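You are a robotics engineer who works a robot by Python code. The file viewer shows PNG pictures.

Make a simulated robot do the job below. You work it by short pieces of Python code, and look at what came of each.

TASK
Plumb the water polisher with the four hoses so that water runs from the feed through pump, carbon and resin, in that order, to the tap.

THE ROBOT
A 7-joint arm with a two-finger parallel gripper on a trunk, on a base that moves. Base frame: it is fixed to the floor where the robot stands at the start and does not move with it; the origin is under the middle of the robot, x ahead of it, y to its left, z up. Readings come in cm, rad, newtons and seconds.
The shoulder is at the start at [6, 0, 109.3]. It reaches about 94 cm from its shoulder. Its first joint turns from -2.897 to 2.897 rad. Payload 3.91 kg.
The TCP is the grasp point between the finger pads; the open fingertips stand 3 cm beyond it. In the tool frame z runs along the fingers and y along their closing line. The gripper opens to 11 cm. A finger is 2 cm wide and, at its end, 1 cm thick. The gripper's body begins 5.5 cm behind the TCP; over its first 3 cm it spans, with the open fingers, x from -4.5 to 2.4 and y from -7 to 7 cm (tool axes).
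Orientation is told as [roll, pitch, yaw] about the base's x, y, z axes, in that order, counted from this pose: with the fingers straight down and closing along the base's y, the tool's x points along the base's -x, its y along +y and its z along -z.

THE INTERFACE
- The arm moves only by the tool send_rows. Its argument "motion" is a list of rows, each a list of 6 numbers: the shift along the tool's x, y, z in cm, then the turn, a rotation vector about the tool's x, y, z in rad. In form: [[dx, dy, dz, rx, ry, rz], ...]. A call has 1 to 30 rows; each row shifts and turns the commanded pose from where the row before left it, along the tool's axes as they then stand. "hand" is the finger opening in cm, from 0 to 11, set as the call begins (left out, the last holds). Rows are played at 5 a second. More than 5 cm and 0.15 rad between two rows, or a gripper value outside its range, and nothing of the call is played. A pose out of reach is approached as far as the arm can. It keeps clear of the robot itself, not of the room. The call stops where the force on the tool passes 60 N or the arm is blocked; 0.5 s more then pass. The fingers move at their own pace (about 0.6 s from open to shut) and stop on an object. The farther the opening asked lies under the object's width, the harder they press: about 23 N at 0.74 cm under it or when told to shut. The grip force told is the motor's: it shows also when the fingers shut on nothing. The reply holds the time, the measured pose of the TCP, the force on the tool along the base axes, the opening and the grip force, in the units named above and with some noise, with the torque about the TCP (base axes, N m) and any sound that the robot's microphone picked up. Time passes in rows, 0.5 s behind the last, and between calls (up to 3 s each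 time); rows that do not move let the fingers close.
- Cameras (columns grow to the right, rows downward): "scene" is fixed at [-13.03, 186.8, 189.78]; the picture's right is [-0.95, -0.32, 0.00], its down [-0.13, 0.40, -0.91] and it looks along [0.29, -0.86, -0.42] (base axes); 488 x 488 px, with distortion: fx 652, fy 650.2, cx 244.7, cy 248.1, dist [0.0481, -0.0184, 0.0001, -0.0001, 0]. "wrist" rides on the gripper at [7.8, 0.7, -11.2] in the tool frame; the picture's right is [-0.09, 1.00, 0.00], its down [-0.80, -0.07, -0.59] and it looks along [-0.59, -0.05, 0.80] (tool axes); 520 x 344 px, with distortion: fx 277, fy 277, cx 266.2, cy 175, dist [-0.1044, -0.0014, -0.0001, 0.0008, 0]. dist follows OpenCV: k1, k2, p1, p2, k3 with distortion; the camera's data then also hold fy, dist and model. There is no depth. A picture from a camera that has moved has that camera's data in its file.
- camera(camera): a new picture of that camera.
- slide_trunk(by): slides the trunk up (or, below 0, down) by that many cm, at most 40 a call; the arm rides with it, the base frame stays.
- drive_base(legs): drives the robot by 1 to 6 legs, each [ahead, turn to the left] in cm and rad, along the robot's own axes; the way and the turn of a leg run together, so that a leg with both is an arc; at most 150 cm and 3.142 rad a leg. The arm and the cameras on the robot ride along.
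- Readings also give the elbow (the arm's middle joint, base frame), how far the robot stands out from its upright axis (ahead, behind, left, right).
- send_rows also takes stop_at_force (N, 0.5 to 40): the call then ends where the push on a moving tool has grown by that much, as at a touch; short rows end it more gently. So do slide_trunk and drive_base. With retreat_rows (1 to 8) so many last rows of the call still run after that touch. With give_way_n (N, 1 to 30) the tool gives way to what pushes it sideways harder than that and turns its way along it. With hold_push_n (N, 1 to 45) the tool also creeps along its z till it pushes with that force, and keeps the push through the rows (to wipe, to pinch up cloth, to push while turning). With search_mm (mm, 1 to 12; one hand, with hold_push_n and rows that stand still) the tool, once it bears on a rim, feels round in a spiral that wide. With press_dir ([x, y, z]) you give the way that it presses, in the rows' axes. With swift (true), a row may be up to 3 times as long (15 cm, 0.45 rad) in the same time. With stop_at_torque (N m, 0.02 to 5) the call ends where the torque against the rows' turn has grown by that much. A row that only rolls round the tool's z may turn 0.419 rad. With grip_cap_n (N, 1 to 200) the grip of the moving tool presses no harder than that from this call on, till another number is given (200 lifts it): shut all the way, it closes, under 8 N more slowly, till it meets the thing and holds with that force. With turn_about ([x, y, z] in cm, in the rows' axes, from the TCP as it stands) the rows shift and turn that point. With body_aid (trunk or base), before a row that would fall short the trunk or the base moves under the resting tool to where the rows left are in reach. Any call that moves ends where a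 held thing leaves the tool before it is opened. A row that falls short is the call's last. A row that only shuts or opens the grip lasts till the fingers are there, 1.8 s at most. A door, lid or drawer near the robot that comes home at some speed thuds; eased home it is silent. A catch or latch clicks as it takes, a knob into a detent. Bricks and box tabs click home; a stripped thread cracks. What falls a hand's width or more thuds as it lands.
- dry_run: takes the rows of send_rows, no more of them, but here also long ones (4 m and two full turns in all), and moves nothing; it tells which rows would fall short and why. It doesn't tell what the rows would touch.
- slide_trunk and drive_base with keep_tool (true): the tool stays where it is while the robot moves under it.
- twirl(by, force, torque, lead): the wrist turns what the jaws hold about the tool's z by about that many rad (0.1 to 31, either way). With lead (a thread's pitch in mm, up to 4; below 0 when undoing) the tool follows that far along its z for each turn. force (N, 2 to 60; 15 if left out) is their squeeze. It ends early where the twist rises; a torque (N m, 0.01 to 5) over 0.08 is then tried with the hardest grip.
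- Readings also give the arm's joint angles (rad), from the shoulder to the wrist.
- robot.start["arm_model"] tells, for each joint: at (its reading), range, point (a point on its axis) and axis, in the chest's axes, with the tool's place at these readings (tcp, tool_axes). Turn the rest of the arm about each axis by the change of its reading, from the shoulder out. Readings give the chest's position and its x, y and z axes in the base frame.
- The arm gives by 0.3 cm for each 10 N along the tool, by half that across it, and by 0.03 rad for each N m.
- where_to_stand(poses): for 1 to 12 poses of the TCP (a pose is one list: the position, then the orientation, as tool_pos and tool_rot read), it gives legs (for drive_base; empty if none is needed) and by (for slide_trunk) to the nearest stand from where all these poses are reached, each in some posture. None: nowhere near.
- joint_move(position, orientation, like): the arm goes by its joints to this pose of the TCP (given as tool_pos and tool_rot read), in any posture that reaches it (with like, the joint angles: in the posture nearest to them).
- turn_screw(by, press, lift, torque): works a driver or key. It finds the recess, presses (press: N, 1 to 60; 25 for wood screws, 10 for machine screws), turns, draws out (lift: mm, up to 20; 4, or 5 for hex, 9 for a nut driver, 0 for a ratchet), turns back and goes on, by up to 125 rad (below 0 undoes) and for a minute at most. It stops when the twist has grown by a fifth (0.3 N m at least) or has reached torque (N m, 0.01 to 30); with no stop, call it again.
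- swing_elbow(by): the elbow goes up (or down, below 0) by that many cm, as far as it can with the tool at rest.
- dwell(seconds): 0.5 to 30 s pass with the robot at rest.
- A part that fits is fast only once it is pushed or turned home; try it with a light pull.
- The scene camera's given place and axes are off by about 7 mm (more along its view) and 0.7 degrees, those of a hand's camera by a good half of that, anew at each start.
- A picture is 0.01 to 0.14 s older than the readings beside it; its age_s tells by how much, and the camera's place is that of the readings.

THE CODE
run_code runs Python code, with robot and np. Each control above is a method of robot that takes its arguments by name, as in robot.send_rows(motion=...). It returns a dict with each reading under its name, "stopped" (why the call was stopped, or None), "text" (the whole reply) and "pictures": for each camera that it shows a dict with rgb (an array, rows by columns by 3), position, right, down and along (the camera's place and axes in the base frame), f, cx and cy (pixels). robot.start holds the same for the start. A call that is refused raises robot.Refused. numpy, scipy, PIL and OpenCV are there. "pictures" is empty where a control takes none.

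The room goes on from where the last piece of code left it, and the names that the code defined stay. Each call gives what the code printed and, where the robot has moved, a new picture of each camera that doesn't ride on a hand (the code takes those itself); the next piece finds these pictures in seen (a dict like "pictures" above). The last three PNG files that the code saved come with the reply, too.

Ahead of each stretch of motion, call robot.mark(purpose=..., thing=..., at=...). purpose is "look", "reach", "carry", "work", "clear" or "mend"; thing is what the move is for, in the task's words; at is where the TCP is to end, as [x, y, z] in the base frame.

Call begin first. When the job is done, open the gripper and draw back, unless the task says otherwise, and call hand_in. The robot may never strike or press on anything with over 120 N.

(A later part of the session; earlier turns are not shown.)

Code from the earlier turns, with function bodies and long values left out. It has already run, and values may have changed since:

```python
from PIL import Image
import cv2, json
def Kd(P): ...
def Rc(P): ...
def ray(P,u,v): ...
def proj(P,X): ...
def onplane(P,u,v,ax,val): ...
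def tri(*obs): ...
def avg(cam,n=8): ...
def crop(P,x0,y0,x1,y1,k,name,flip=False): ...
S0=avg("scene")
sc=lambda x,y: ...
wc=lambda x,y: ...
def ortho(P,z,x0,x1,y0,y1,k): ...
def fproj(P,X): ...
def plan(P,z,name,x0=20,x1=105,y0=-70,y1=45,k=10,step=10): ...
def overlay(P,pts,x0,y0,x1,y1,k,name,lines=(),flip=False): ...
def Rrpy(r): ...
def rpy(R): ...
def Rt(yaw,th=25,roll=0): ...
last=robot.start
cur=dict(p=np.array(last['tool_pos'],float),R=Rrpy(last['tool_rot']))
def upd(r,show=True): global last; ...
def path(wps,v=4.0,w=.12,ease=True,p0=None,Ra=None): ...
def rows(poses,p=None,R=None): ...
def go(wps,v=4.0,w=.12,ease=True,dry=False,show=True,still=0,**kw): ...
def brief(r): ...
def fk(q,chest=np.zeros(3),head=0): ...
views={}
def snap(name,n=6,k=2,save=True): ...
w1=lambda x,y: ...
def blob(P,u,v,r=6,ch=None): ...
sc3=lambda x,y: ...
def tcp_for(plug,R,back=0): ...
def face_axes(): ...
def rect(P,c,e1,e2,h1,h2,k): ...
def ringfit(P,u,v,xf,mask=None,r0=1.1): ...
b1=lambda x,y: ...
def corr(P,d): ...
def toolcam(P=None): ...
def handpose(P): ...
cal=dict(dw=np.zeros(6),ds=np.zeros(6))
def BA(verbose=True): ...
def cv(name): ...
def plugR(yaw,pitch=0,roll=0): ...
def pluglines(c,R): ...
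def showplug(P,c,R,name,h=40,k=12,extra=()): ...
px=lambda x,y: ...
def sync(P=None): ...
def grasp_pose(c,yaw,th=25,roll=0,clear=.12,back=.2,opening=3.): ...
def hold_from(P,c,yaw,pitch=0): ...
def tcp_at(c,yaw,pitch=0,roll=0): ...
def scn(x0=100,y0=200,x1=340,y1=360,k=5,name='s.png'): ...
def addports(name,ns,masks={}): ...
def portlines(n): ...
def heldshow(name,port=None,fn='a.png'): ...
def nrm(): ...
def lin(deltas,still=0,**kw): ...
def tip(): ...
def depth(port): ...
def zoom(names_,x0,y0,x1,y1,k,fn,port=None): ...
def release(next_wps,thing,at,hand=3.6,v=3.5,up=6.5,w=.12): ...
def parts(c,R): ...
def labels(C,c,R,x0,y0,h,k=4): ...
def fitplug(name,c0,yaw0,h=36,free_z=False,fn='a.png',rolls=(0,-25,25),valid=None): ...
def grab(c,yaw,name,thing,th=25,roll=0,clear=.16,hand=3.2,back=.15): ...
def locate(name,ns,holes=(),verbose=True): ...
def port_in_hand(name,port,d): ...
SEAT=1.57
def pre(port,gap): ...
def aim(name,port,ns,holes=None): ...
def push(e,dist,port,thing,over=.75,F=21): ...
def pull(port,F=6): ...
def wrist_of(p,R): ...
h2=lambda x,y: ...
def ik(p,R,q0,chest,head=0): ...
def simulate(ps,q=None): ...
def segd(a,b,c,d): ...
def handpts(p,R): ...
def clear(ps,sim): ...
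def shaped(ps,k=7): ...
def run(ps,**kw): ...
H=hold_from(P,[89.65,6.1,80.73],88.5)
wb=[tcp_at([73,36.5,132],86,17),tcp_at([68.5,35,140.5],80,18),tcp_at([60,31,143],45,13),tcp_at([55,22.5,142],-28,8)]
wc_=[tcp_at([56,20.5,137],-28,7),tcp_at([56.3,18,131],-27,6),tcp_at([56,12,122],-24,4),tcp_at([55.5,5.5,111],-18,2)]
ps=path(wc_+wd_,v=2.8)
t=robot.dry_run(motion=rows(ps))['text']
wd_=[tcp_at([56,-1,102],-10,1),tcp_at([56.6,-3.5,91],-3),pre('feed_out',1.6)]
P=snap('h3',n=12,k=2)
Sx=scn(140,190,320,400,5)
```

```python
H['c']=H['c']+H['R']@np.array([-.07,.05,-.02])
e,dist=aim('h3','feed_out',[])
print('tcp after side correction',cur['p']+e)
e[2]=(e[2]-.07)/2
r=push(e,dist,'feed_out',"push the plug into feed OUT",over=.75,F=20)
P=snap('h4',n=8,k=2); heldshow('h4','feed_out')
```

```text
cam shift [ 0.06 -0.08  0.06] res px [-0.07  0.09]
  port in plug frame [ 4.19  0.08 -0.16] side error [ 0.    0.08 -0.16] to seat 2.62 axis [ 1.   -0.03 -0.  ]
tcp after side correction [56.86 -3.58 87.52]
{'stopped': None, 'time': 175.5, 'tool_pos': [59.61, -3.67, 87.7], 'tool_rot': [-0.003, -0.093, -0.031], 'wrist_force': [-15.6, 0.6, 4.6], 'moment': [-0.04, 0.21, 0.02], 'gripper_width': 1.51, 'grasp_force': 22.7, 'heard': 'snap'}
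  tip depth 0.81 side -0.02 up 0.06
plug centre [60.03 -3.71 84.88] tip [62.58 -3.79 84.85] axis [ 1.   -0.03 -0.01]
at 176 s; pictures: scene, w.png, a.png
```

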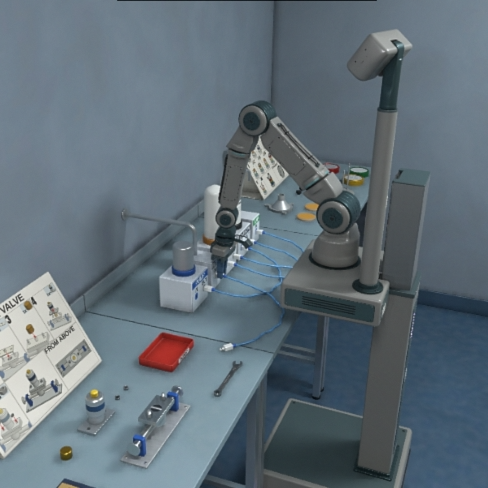

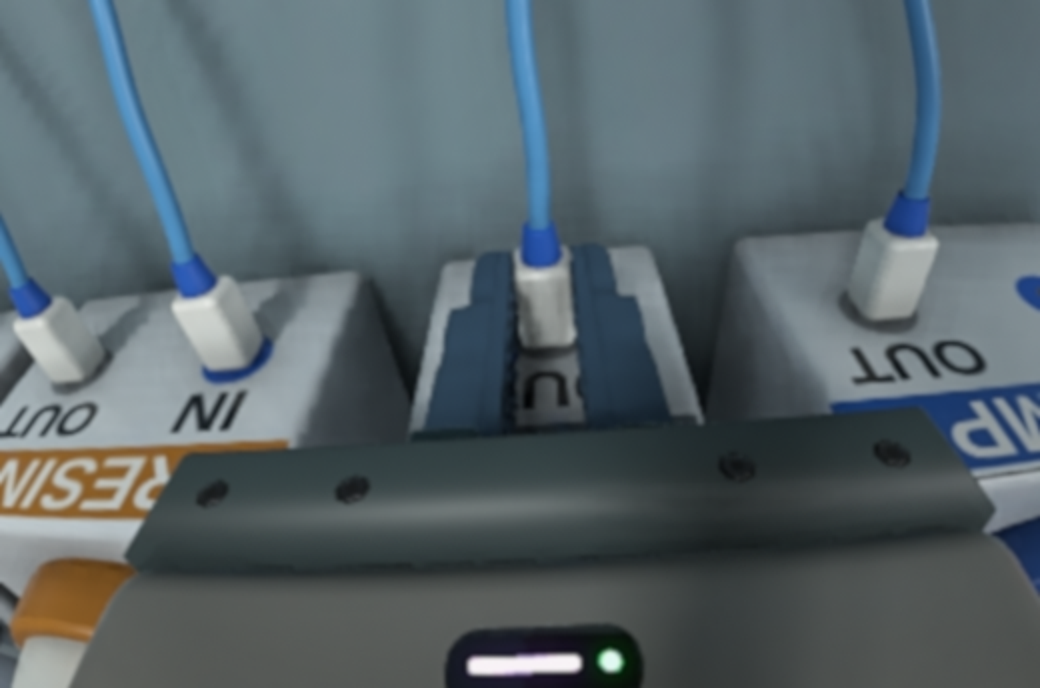

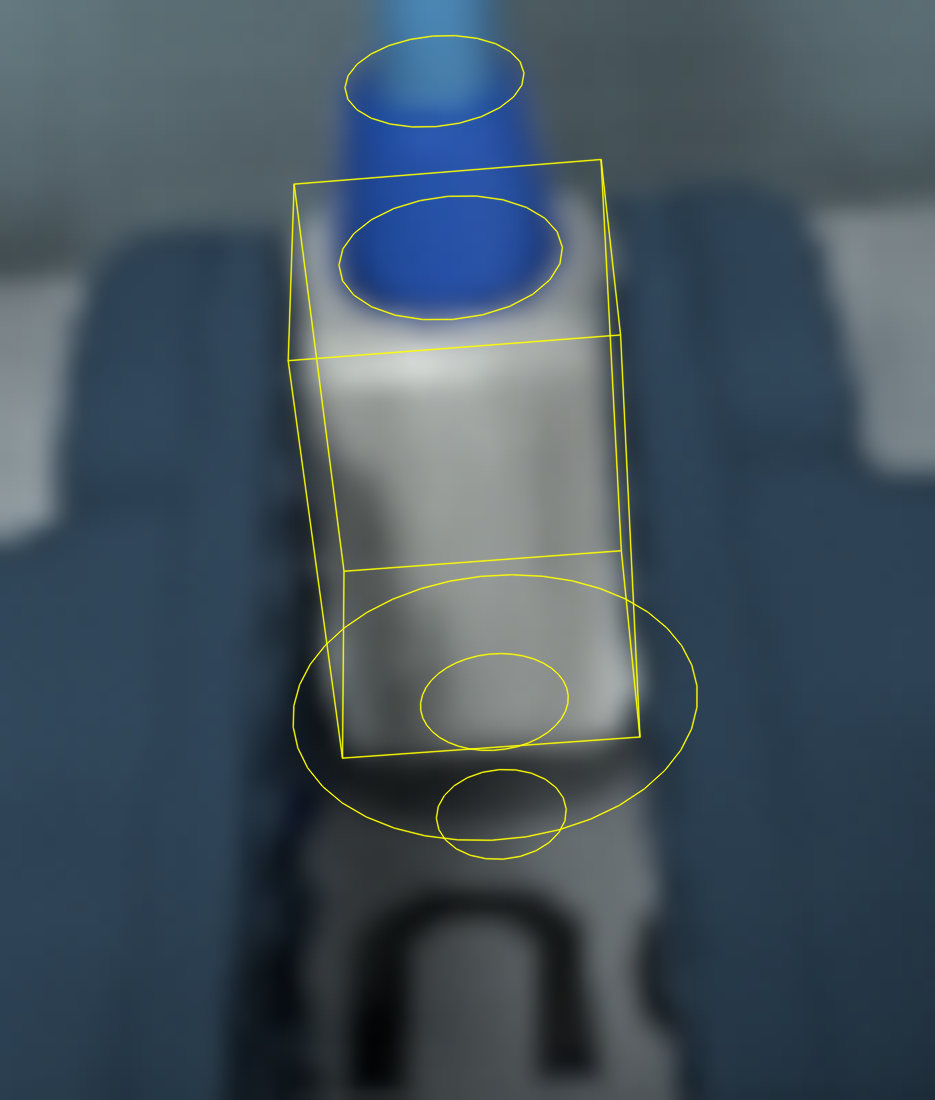

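```python
pull('feed_out',6); snap('h5',n=8,save=False)
zoom(['h4','h5'],245,140,300,200,11,'a.png')
crop(views['h5'],400,100,480,190,9,'b.png')
Sx=corr(avg('scene',6),cal['ds']); plan(Sx,80.7,'p.png',x0=25,x1=70,y0=-10,y1=50,k=20,step=5)
```

```text
{'stopped': None, 'time': 177.2, 'tool_pos': [59.43, -3.75, 87.68], 'tool_rot': [0.0, -0.108, -0.032], 'wrist_force': [4.2, -0.4, -0.7], 'mean force': [3.91, -1.22, -0.78], 'moment': [-0.02, -0.03, -0.01], 'gripper_width': 1.51, 'grasp_force': 23.0}
  tip depth 0.87 side 0.11 up 0.17
at 177 s; pictures: scene, a.png, b.png, p.png
```

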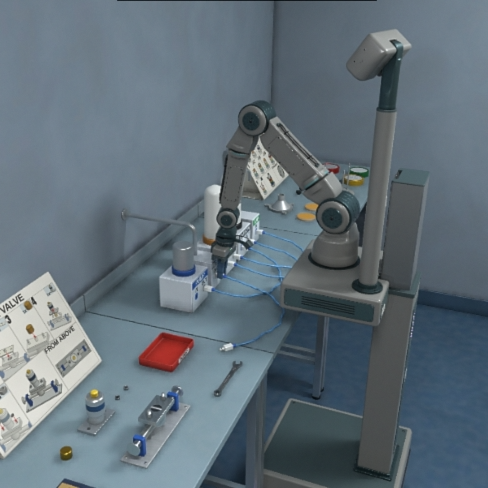

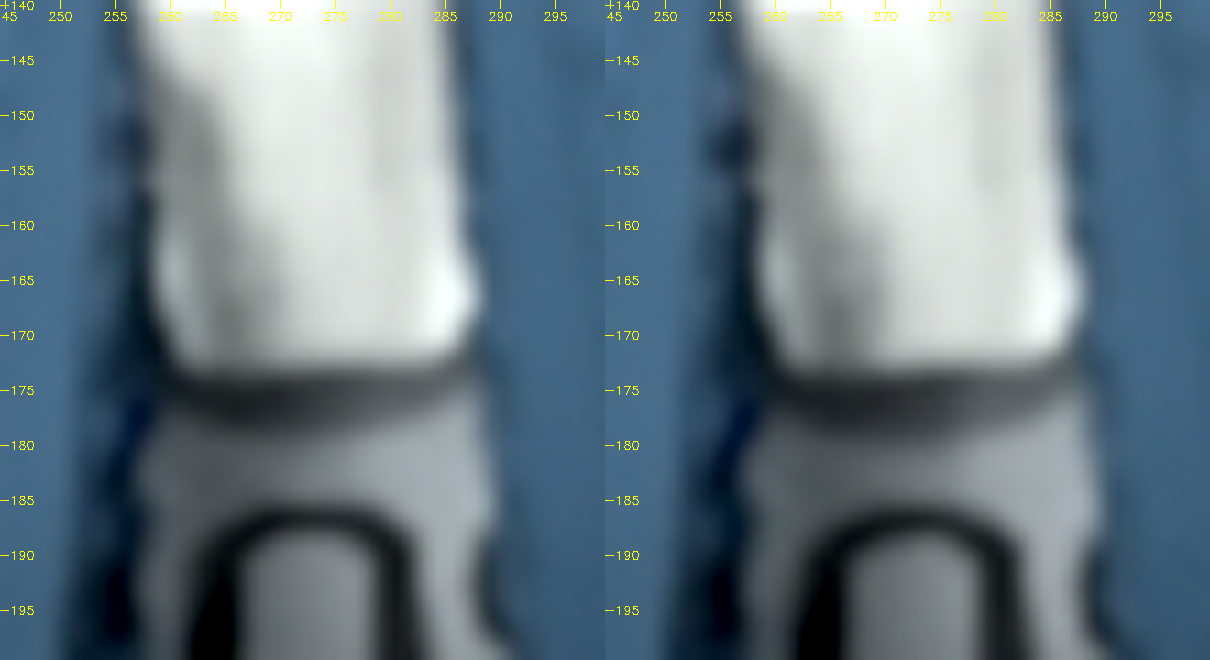

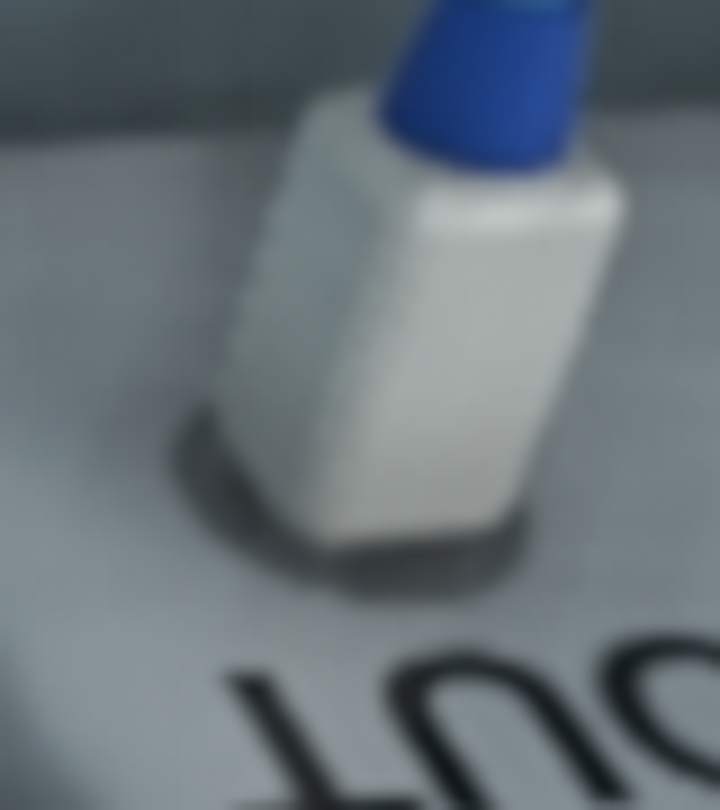

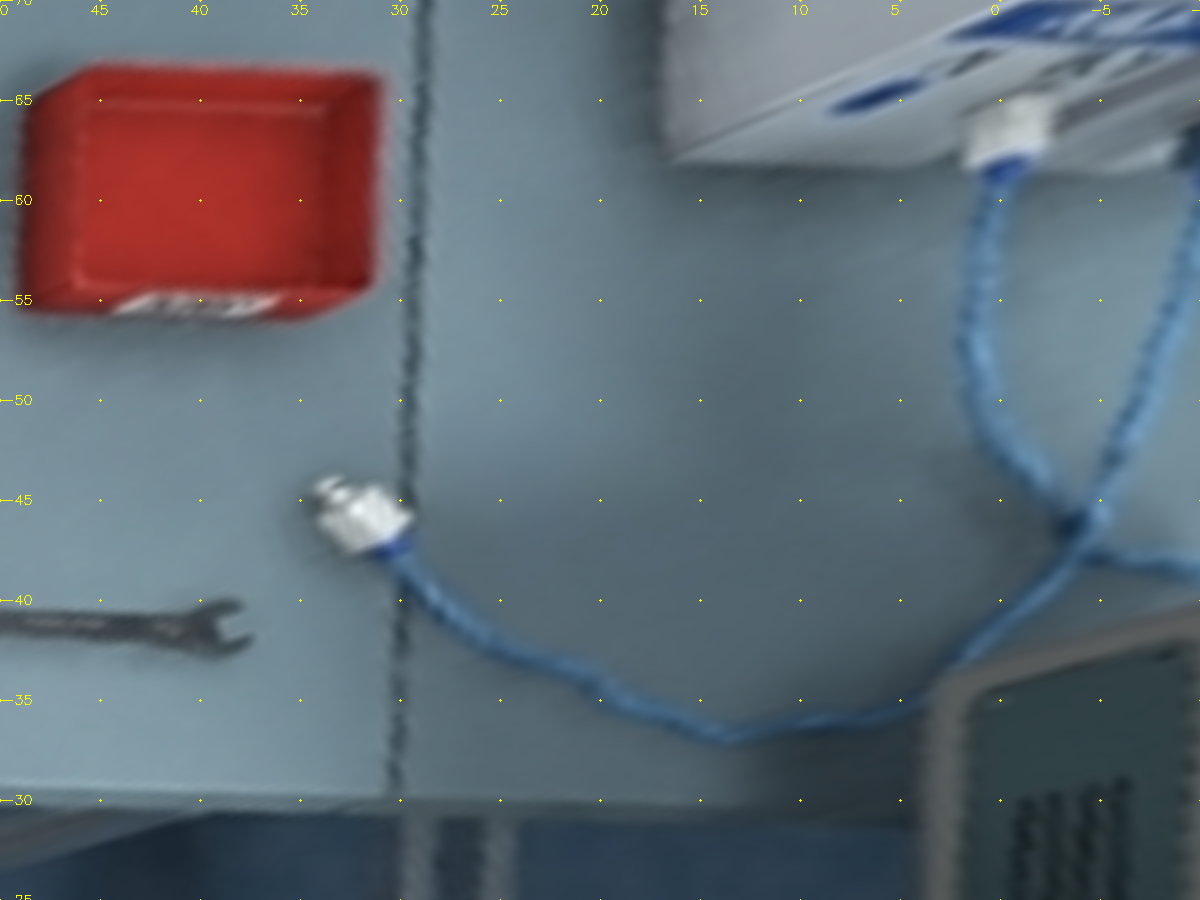

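```python
pg,Rg=grasp_pose([44.1,31.8,80.72],44)
wps=[([55,13,98],Rt(15,15)),([47.5,28,94],Rt(38,23)),(pg+[0,0,4.3],Rg)]
ps=path([(cur['p']-cur['R'][:,2]*6.5-nrm()*1.2,cur['R'])]+wps+[(pg,Rg)]); clear(ps,simulate(ps))
t=robot.dry_run(motion=rows(ps))['text']; print(t)
if 'every row' in t:
    release(wps,"other plug of the fourth hose",pg,v=3.6)
    P=snap('i1',k=2); f=fitplug('i1',[44.1,31.8,80.75],44)
```

```text
{'pipe/hand': (7.6, 0), 'riser/arm': (7.6, 0), 'riser/hand': (6.6, 0), 'resin/hand': (6.5, 0), 'motor/hand': (6.1, 0), 'row/hand': (0.6, 0), 'row/arm': (7.5, 0)} ik err 0.0 last q [-1.22  0.91 -0.2   2.4  -0.04 -0.58  0.36] elbow [ 33.07  29.06 136.51]
would fall short: row 14, 15, 16 (row 14: the arm would meet the robot's body; short by 1.7 cm and 0.017 rad; the last pose is in reach with the trunk moved by -10.0 cm; with body_aid the robot looks for a place from which the rows are in reach)
at 177 s; pictures: scene
```

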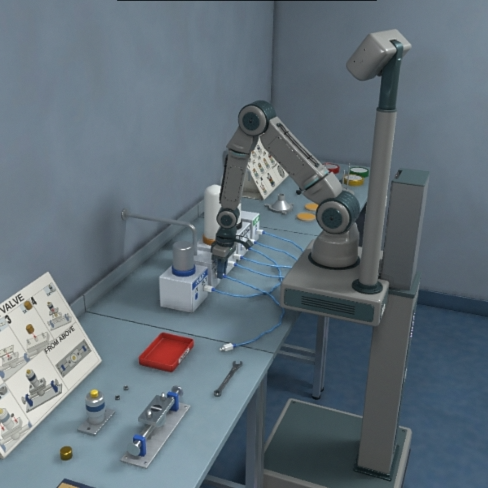

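```python
for th in(21,18,15):
    for yaw in(44,38):
        pg,Rg=grasp_pose([44.1,31.8,80.72],yaw,th)
        wps=[([55,13,98],Rt(15,12)),([47.5,29,94],Rt(36,th)),(pg+[0,0,4.3],Rg)]
        ps=path([(cur['p']-cur['R'][:,2]*6.5-nrm()*1.2,cur['R'])]+wps+[(pg,Rg)])
        print(th,yaw,robot.dry_run(motion=rows(ps))['text'][:140])
    p,R=grasp_pose(cal['ports']['pump_in']-nrm()*SEAT-[0,0,4.08],-1.5,th); ps=[(p+[0,0,4.08],R)]; clear(ps,simulate(ps))
```

```text
21 44 every row is in reach
21 38 every row is in reach
{'motor/arm': (5.5, 0), 'motor/hand': (3.0, 0), 'row/hand': (0.0, 0), 'row/arm': (6.1, 0)} ik err 0.0 last q [-0.61  0.77 -0.18  2.32  0.17 -0.27  0.31] elbow [ 44.92  14.58 140.86]
18 44 every row is in reach
18 38 every row is in reach
{'motor/arm': (4.7, 0), 'motor/hand': (2.4, 0), 'row/hand': (0.0, 0), 'row/arm': (5.8, 0)} ik err 0.0 last q [-0.59  0.76 -0.18  2.29  0.1  -0.19  0.36] elbow [ 45.07  14.07 141.02]
15 44 every row is in reach
15 38 every row is in reach
{'motor/arm': (3.9, 0), 'motor/hand': (1.9, 0), 'row/hand': (0.0, 0), 'row/arm': (5.6, 0)} ik err 0.0 last q [-0.56  0.76 -0.16  2.26  0.03 -0.11  0.41] elbow [ 45.4   13.31 141.11]
at 177 s; pictures: scene
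```

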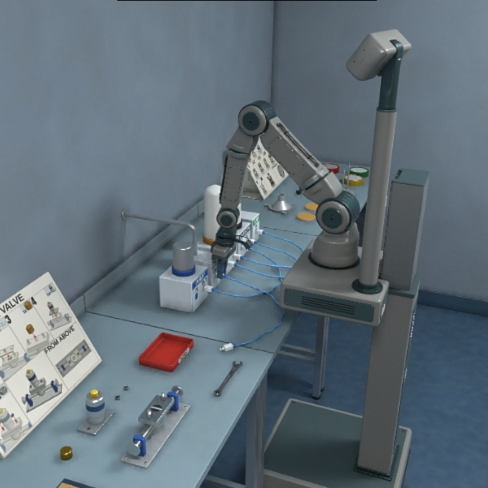

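```python
TH=18
pg,Rg=grasp_pose([44.1,31.8,80.72],44,TH)
release([([55,13,98],Rt(15,12)),([47.5,29,94],Rt(36,TH)),(pg+[0,0,4.3],Rg)],"other plug of the fourth hose",pg,v=3.6)
P=snap('i1',k=2); f=fitplug('i1',[44.1,31.8,80.75],44,h=42)
```

```text
{'stopped': None, 'time': 182.6, 'tool_pos': [43.28, 30.85, 87.52], 'tool_rot': [-0.003, -0.31, 0.774], 'wrist_force': [-0.1, -0.4, 0.5], 'moment': [-0.02, 0.01, 0.01], 'gripper_width': 3.62, 'grasp_force': 0.1, 'joint angles': [-1.21, 0.749, -0.223, 2.384, -0.25, -0.288, 0.508], 'elbow': [31.9, 25.37, 141.44], "joints allow a turn about the tool's z of": [4.887, -3.84], 'trunk travel left (down, up)': [-60.6, 0.4], 'robot x, y, heading': [14.11, -0.17, -0.039], 'chest position': [14.02, -0.24, 116.16]}
  aim [43.37 31.1  87.51] got [43.09 30.85 87.35]
plug [43.86 31.65 80.77] yaw roll pitch [49.1  -1.63  0.81] cost 80.8
at 183 s; pictures: scene, w.png, a.png
```

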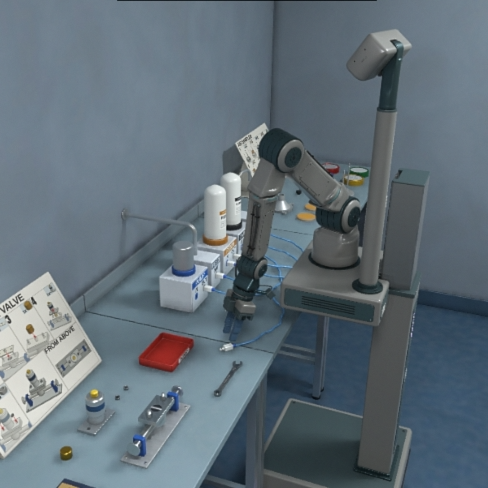

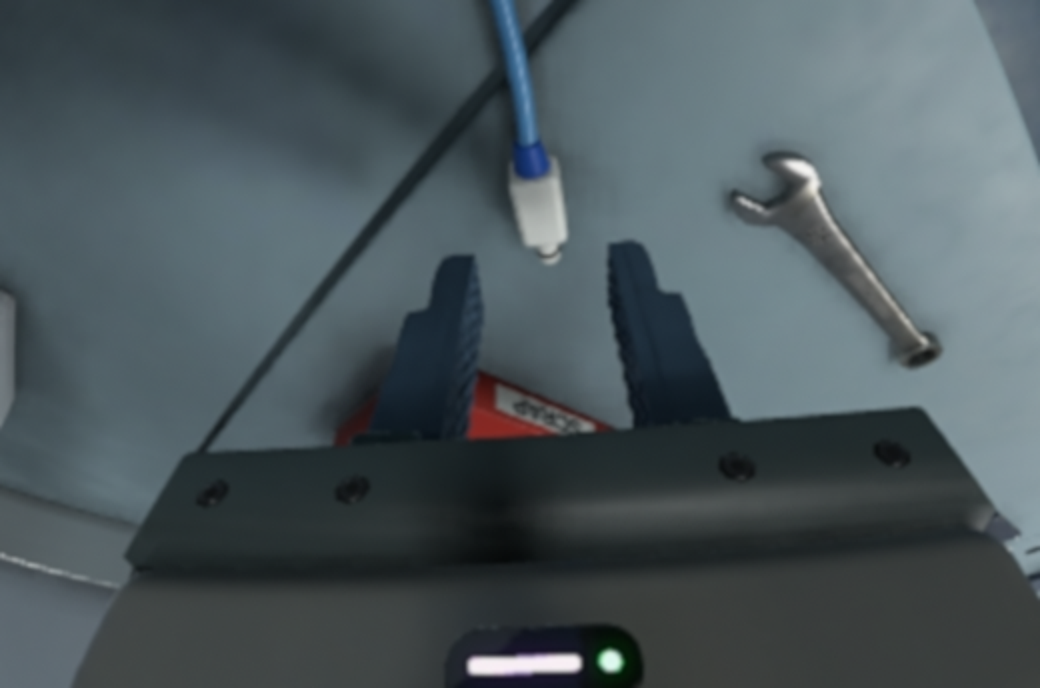

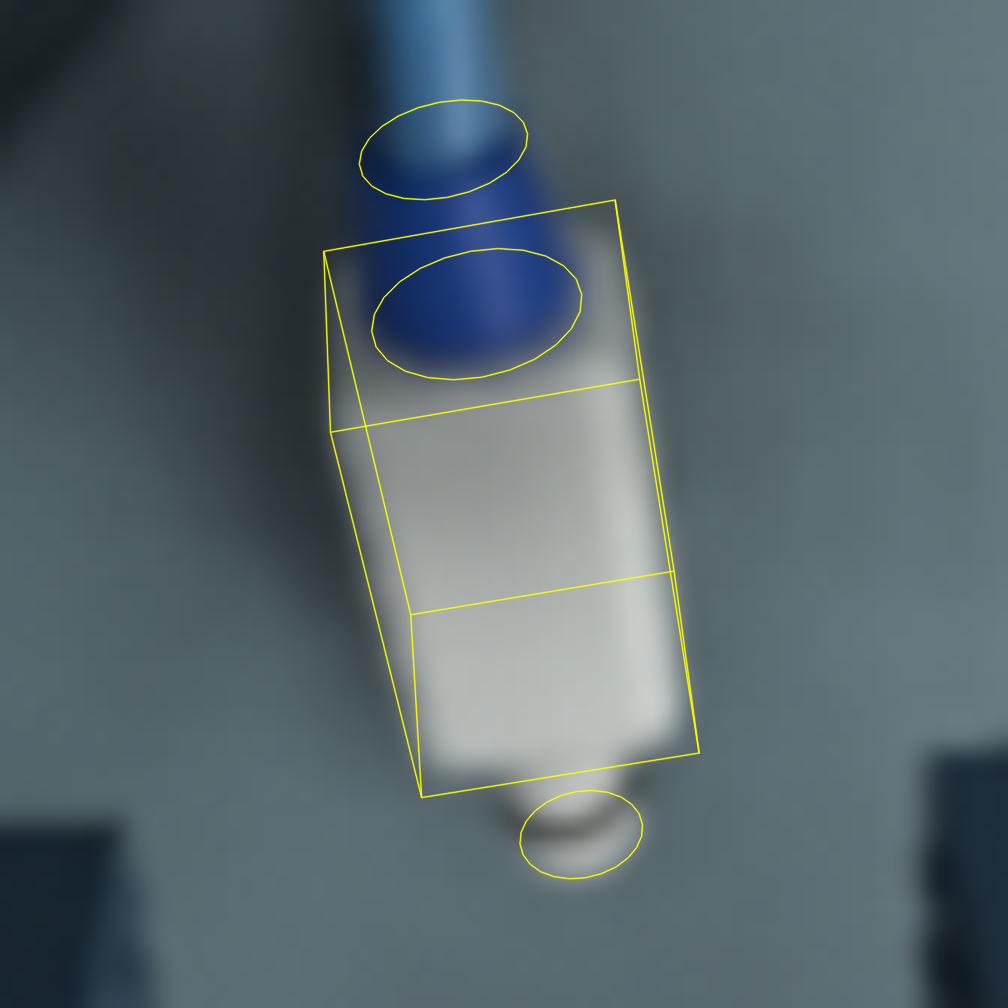

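```python
sync(views['i1'])
pg,Rg=grasp_pose(f[0],48.5,TH,clear=.1,back=.2,opening=3.2)
t=robot.dry_run(motion=rows(path([(pg-Rg[:,2]*1.6,Rg),(pg,Rg)],v=1.2)))['text']; print(t)
if 'every row' in t:
    ok=grab(f[0],48.5,'i2',"other plug of the fourth hose",th=TH,clear=.1,back=.2)
    zg=(last['tool_pos'][2]+cur['p'][2])/2; print('grasp z',zg)
    if ok and 1.4<last['gripper_width']<1.65:
        H=hold_from(views['i2'],[f[0][0],f[0][1],80.72+cur['p'][2]-zg],48.5); H['R']=Rg.T@plugR(48.5); print(H)
        robot.mark(purpose="carry",thing="fourth hose's other plug to pump IN",at=pre('pump_in',-1.1)[0].tolist())
        wp=[tcp_at([45.8,31.5,84],42),tcp_at([52,23,86.5],20),tcp_at([55.8,15,85.5],3),pre('pump_in',1.8)]
        t=robot.dry_run(motion=rows(path(wp,v=3)))['text']; print(t)
        if 'every row' in t:
            go(wp,v=3)
            P=snap('i3',n=12,k=2); sync(P); heldshow('i3','pump_in')
            Sx=scn()
```

```text
every row is in reach
  aim [43.21 30.91 83.19] err [ 0.14 -0.02  0.02] rot err [-0.11  0.24 -0.16]
  stopped None [1.2, -0.4, -0.1] [43.35, 30.89, 83.21] [43.24 30.91 83.13]
{'stopped': None, 'time': 185.3, 'tool_pos': [43.36, 30.88, 83.21], 'tool_rot': [0.002, -0.31, 0.843], 'wrist_force': [0.2, 0.0, 0.9], 'mean force': [0.19, 0.07, 0.44], 'moment': [0.02, 0.0, -0.04], 'gripper_width': 1.48, 'grasp_force': 22.4, 'joint angles': [-1.182, 0.878, -0.208, 2.34, -0.276, -0.387, 0.464], 'elbow': [33.87, 28.33, 137.32], "joints allow a turn about the tool's z of": [4.887, -3.491], 'trunk travel left (down, up)': [-60.6, 0.4], 'robot x, y, heading': [14.12, -0.17, -0.039], 'chest position': [14.01, -0.22, 116.16]}
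grasp z 83.16943686879691
{'c': array([-0.16,  0.  ,  2.63]), 'R': array([[-0.95,  0.  , -0.31],
       [-0.  ,  1.  ,  0.  ],
       [ 0.31, -0.  , -0.95]])}
every row is in reach
{'stopped': None, 'time': 188.0, 'tool_pos': [56.91, 13.26, 87.36], 'tool_rot': [0.003, -0.316, -0.026], 'wrist_force': [0.0, -0.3, -0.4], 'moment': [0.01, -0.04, 0.02], 'gripper_width': 1.48, 'grasp_force': 22.7, 'joint angles': [-0.726, 0.761, -0.29, 2.367, -0.178, -0.246, 0.709], 'elbow': [42.94, 17.28, 141.06], "joints allow a turn about the tool's z of": [4.538, -5.411], 'trunk travel left (down, up)': [-60.6, 0.4], 'robot x, y, heading': [14.11, -0.17, -0.039], 'chest position': [13.86, -0.29, 115.99]}
  aim [56.76 13.11 87.23] err [0.15 0.15 0.13] rot err [ 0.16 -0.11  0.03]
plug centre [57.87 13.13 84.96] tip [60.42 13.07 84.97] axis [ 1.   -0.02  0.  ]
at 188 s; pictures: scene, w.png, a.png, s.png
```

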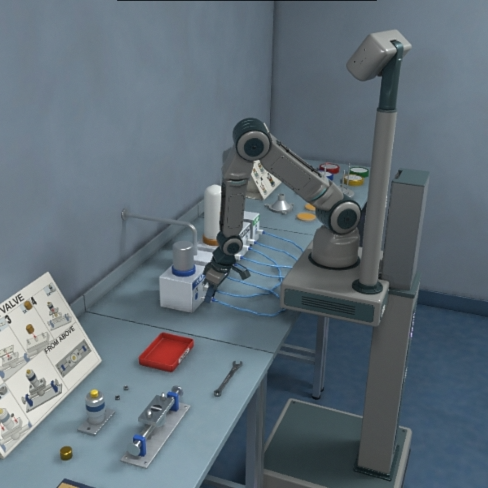

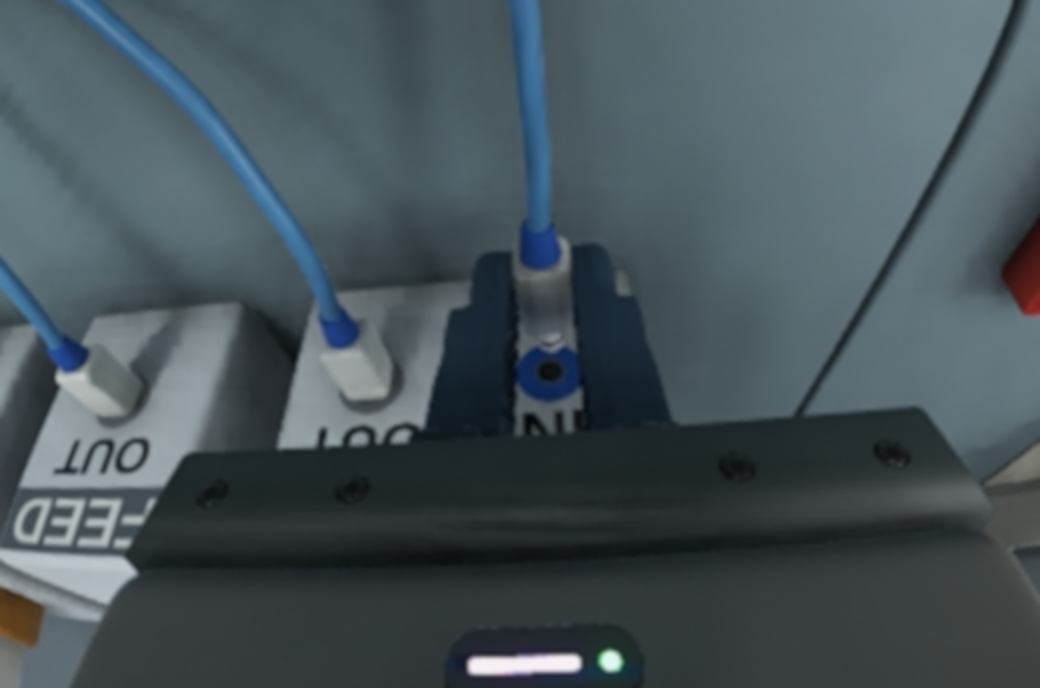

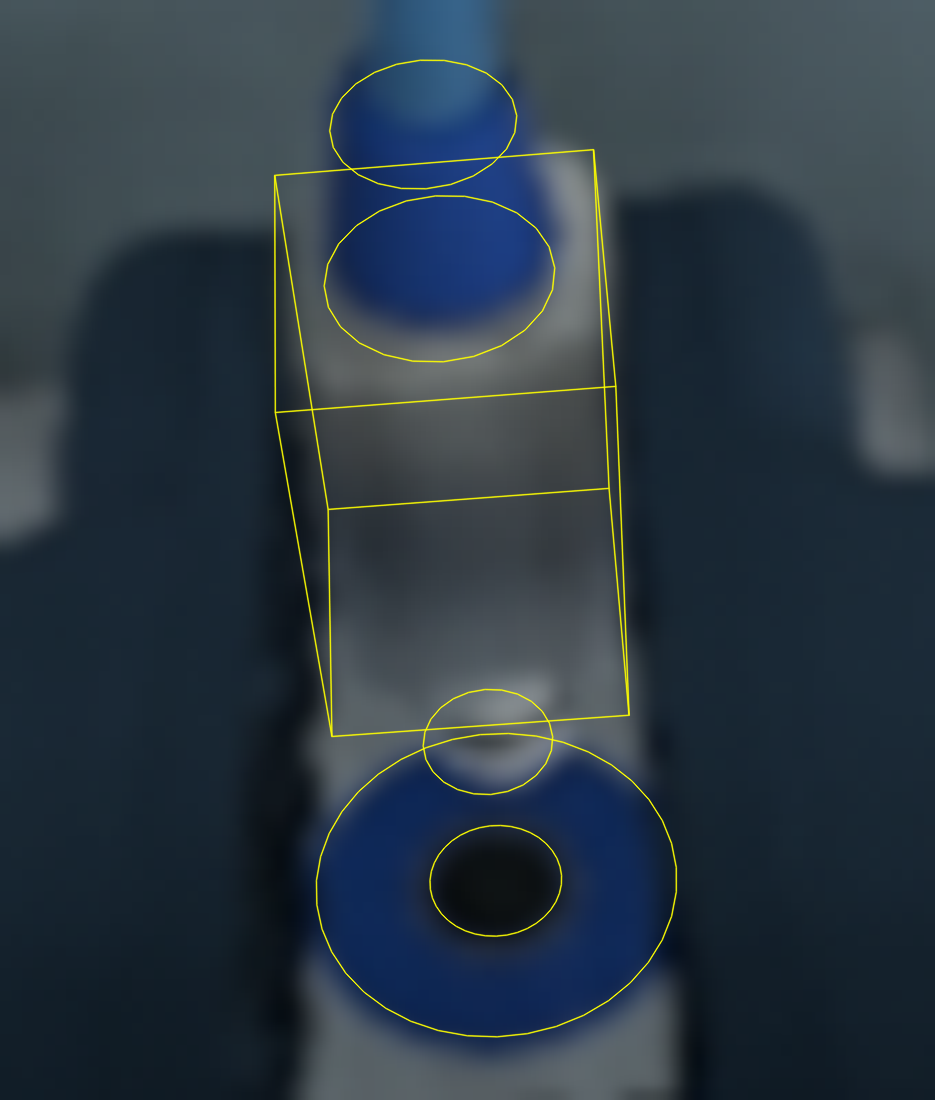

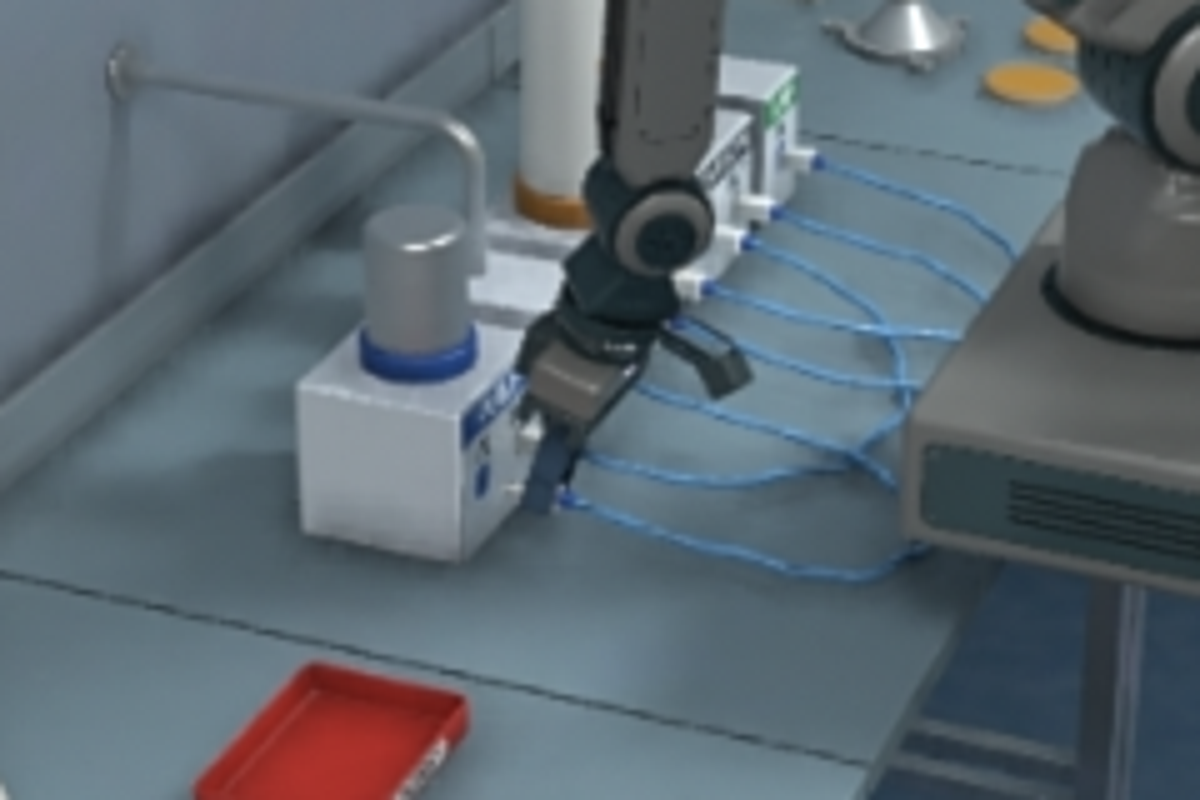

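```python
H['c']=H['c']+H['R']@np.array([-.17,.04,-.06])
e,dist=aim('i3','pump_in',[])
print('tcp after side correction',cur['p']+e)
r=push(e,dist,'pump_in',"push the plug into pump IN",over=.75,F=20)
P=snap('i4',n=8,k=2)
if 'snap' in str(r.get('heard')):
    pull('pump_in',7); snap('i5',n=8,save=False); zoom(['b8','i4','i5'],245,105,300,200,8,'a.png')
```

```text
cam shift [-0.03  0.07 -0.05] res px [ 0.07 -0.07]
  port in plug frame [ 4.53 -0.16 -0.08] side error [-0.   -0.16 -0.07] to seat 2.96 axis [ 1.   -0.02  0.  ]
tcp after side correction [56.89 12.99 87.33]
{'stopped': None, 'time': 191.2, 'tool_pos': [59.72, 12.96, 87.52], 'tool_rot': [0.001, -0.305, -0.024], 'wrist_force': [-15.0, 1.1, 5.2], 'moment': [0.05, 0.3, 0.01], 'gripper_width': 1.48, 'grasp_force': 22.9, 'heard': 'snap'}
  tip depth 0.88 side 0.04 up 0.05
{'stopped': None, 'time': 192.9, 'tool_pos': [59.67, 12.97, 87.47], 'tool_rot': [0.004, -0.319, -0.028], 'wrist_force': [3.6, 0.4, -0.4], 'mean force': [3.46, 1.09, -0.21], 'moment': [0.0, -0.01, -0.03], 'gripper_width': 1.48, 'grasp_force': 23.4}
  tip depth 0.87 side -0.13 up -0.04
at 193 s; pictures: scene, w.png, a.png
```

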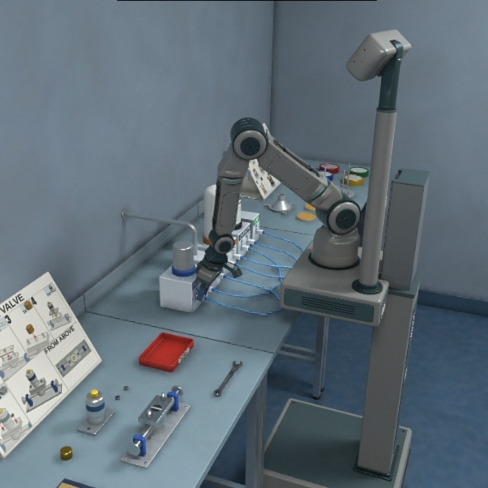

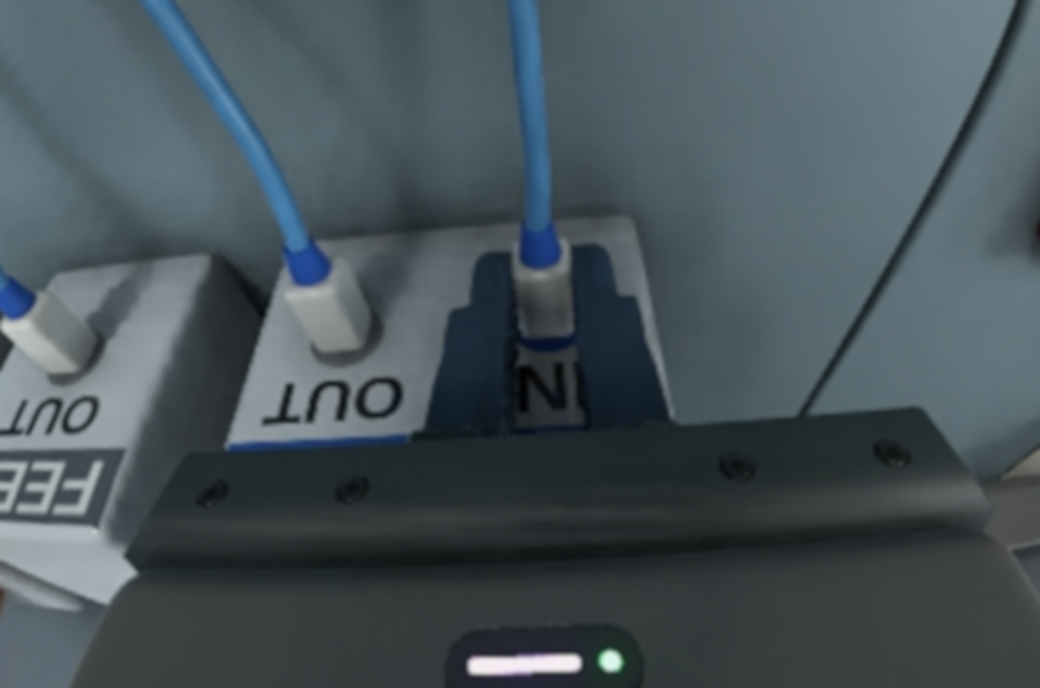

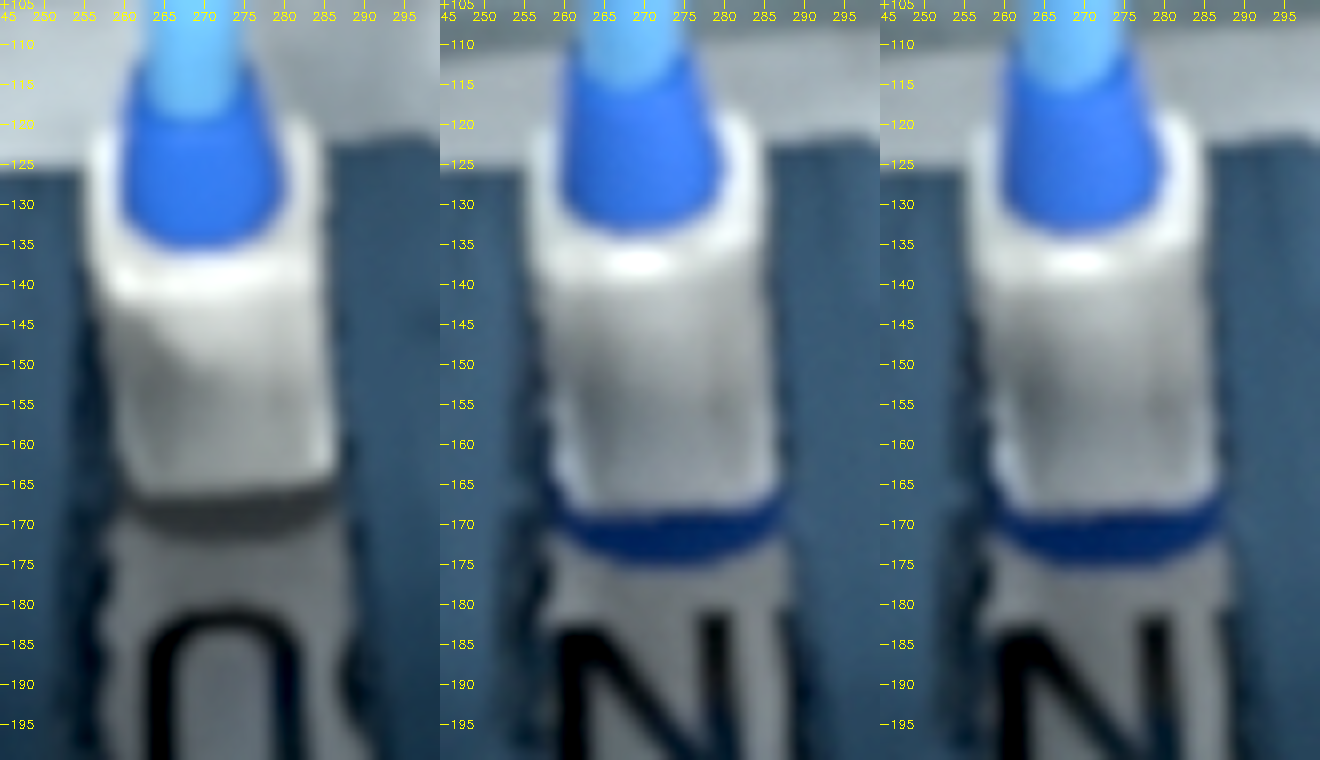

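```python
robot.mark(purpose="clear",thing="the plumbed water polisher",at=[38,-10,122])
r=robot.send_rows(motion=[[0.]*6],hand=3.6); upd(r,False)
p0=cur['p']-nrm()*.15; R=cur['R']
ps=path([(p0-R[:,2]*7-nrm()*.5,R),([54,4,107],Rt(-3,10)),([52,-12,122],Rt(-4,3))],v=4,p0=p0,Ra=R)
m=rows(ps,p0,R); print(robot.dry_run(motion=m)['text']); clear(ps,simulate(ps))
r=robot.send_rows(motion=m); upd(r,False); brief(r)
r=robot.drive_base(legs=[[-14,0.04]]); upd(r,False); brief(r); sync()
P=snap('z1',n=8,k=3)
Sx=scn(100,170,340,370,5)
```

```text
every row is in reach
{'motor/arm': (5.8, 0), 'motor/hand': (3.5, 0), 'row/hand': (0.5, 0), 'row/arm': (7.9, 0)} ik err 0.0 last q [-0.16 -0.12 -0.44  2.13 -0.04  1.07 -0.23] elbow [ 19.2   -2.17 154.2 ]
{'stopped': None, 'time': 196.6, 'tool_pos': [52.27, -12.06, 122.03], 'tool_rot': [-0.003, -0.047, -0.071], 'wrist_force': [0.2, 0.1, 0.3], 'moment': [0.03, 0.02, -0.01], 'gripper_width': 3.6, 'grasp_force': 0.0, 'joint angles': [0.005, -0.098, -0.284, 2.112, -0.021, 1.077, -0.25], 'elbow': [19.7, -1.67, 154.13], "joints allow a turn about the tool's z of": [3.316, -2.793], 'trunk travel left (down, up)': [-60.6, 0.4], 'robot x, y, heading': [14.12, -0.17, -0.039], 'chest position': [14.01, -0.28, 115.95]}
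{'stopped': None, 'time': 198.1, 'tool_pos': [38.82, -10.07, 122.04], 'tool_rot': [-0.003, -0.048, -0.028], 'wrist_force': [-0.2, 0.3, -0.2], 'moment': [0.01, -0.02, -0.03], 'gripper_width': 3.6, 'grasp_force': 0.1, 'joint angles': [0.005, -0.098, -0.284, 2.112, -0.023, 1.077, -0.246], 'elbow': [6.14, -0.97, 154.25], 'trunk travel left (down, up)': [-60.5, 0.5], 'robot x, y, heading': [-0.15, -0.15, -0.001], 'chest position': [-0.14, -0.05, 116.04]}
at 198 s; pictures: scene, w.png, s.png
```

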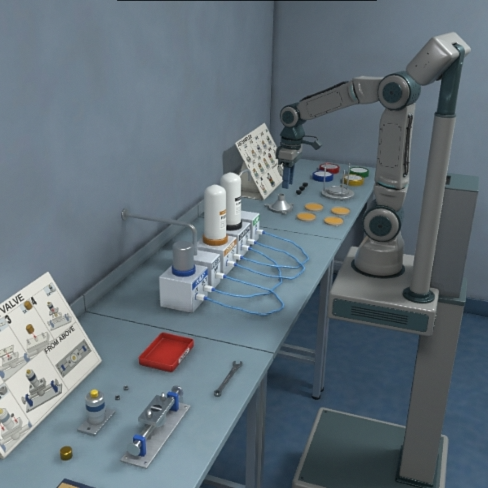

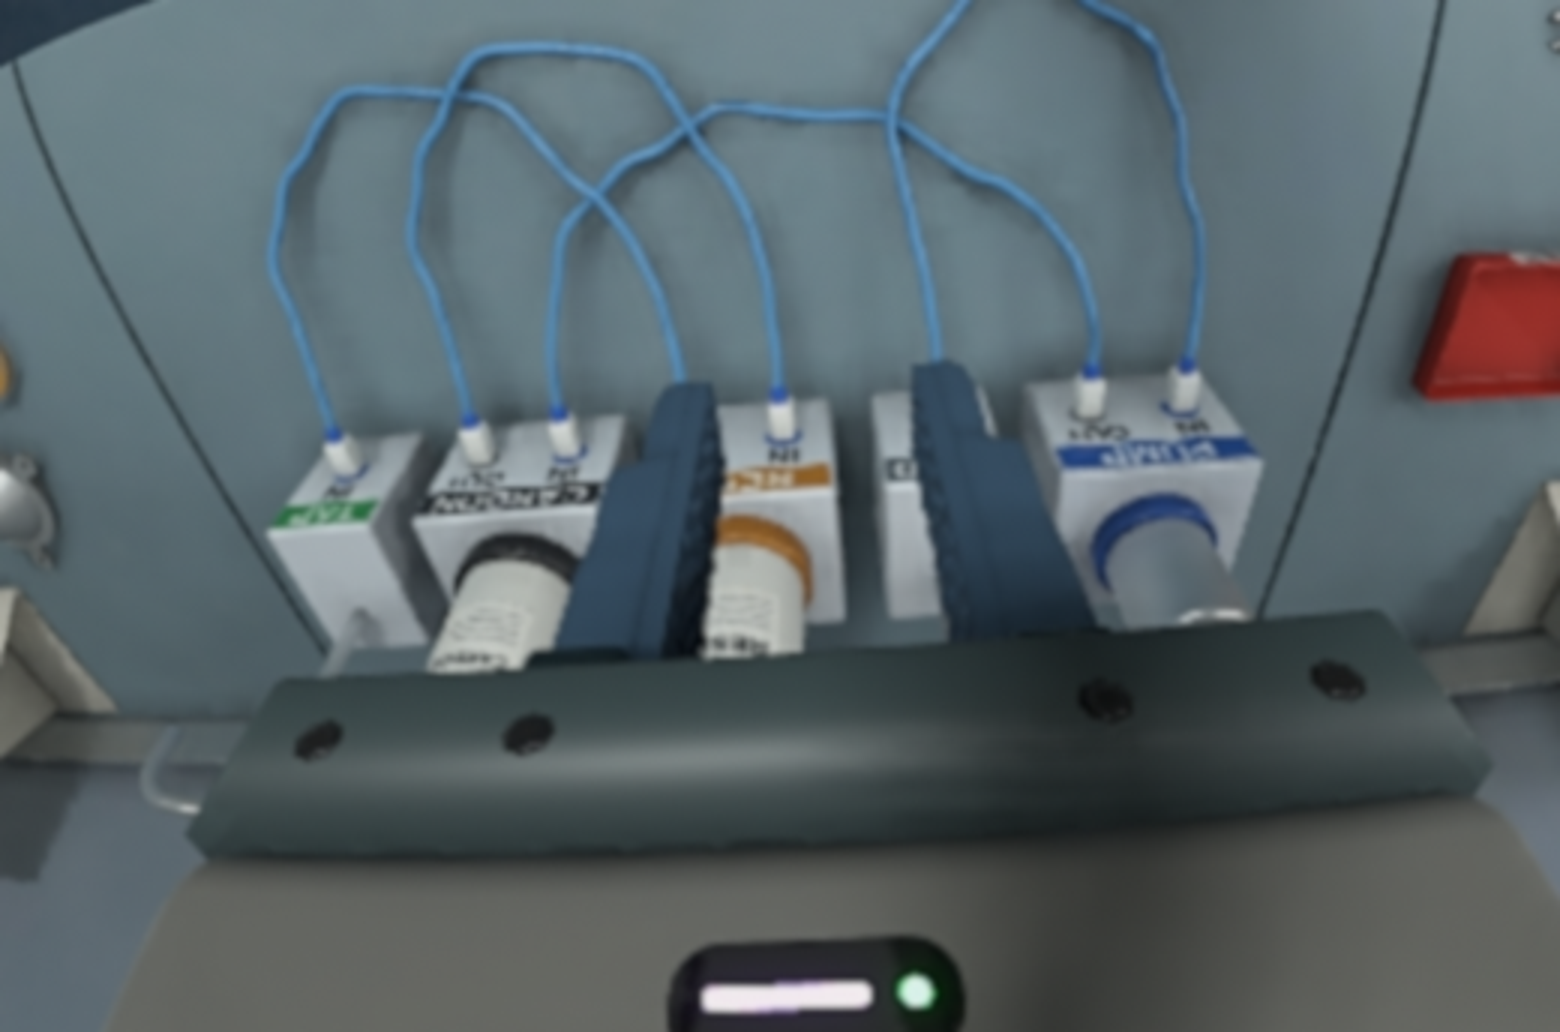

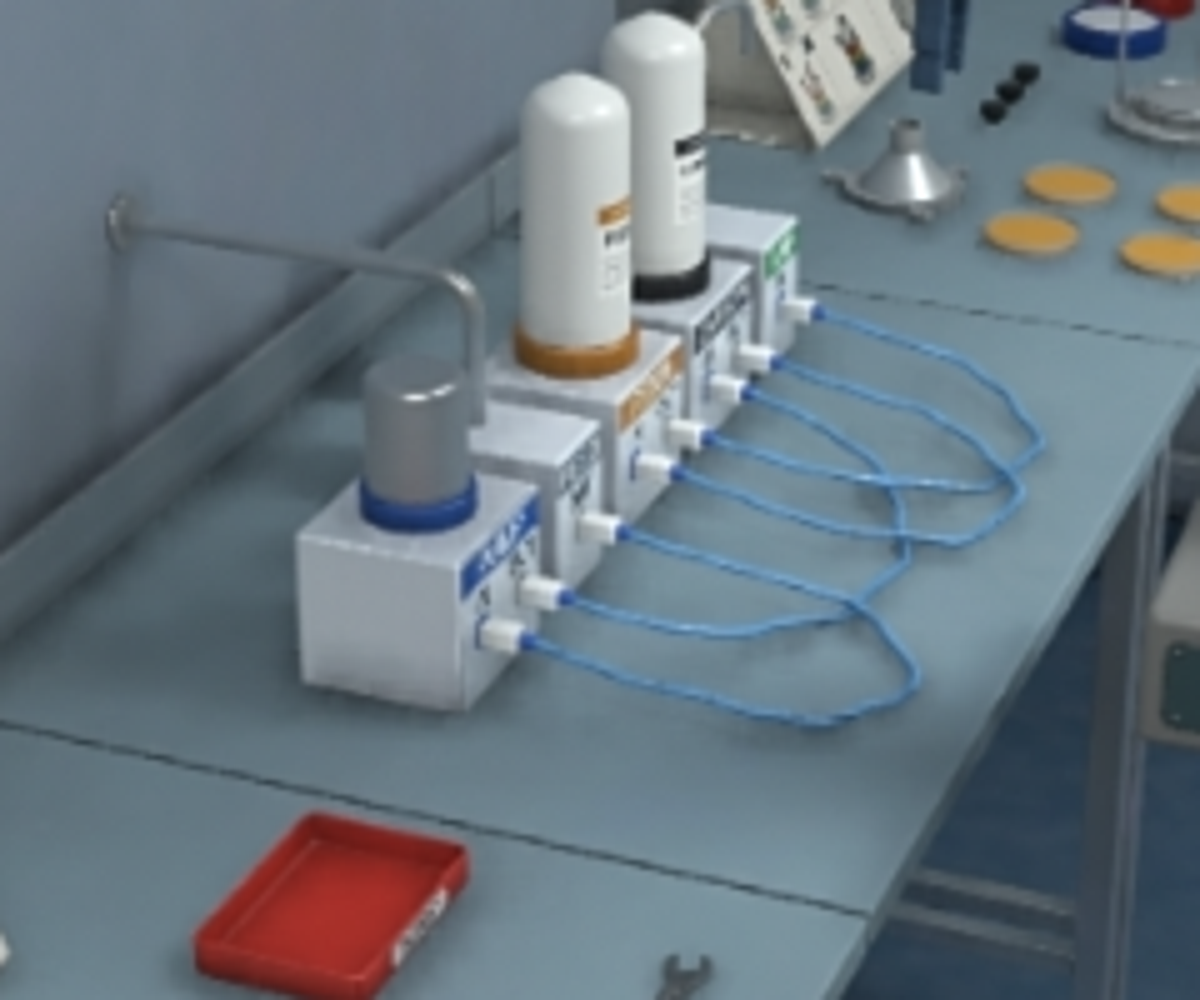

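```python
a=S0['rgb'].astype(float); b=Sx['rgb'].astype(float); b*=a[380:480,0:250].mean((0,1))/b[380:480,0:250].mean((0,1))
d=np.clip(np.abs(a-b).max(2)*4,0,255).astype(np.uint8)
Image.fromarray(np.hstack([Sx['rgb'],np.dstack([d]*3)])).resize((1464,732),Image.BICUBIC).save('a.png')
```

```text
at 198 s; pictures: a.png
```

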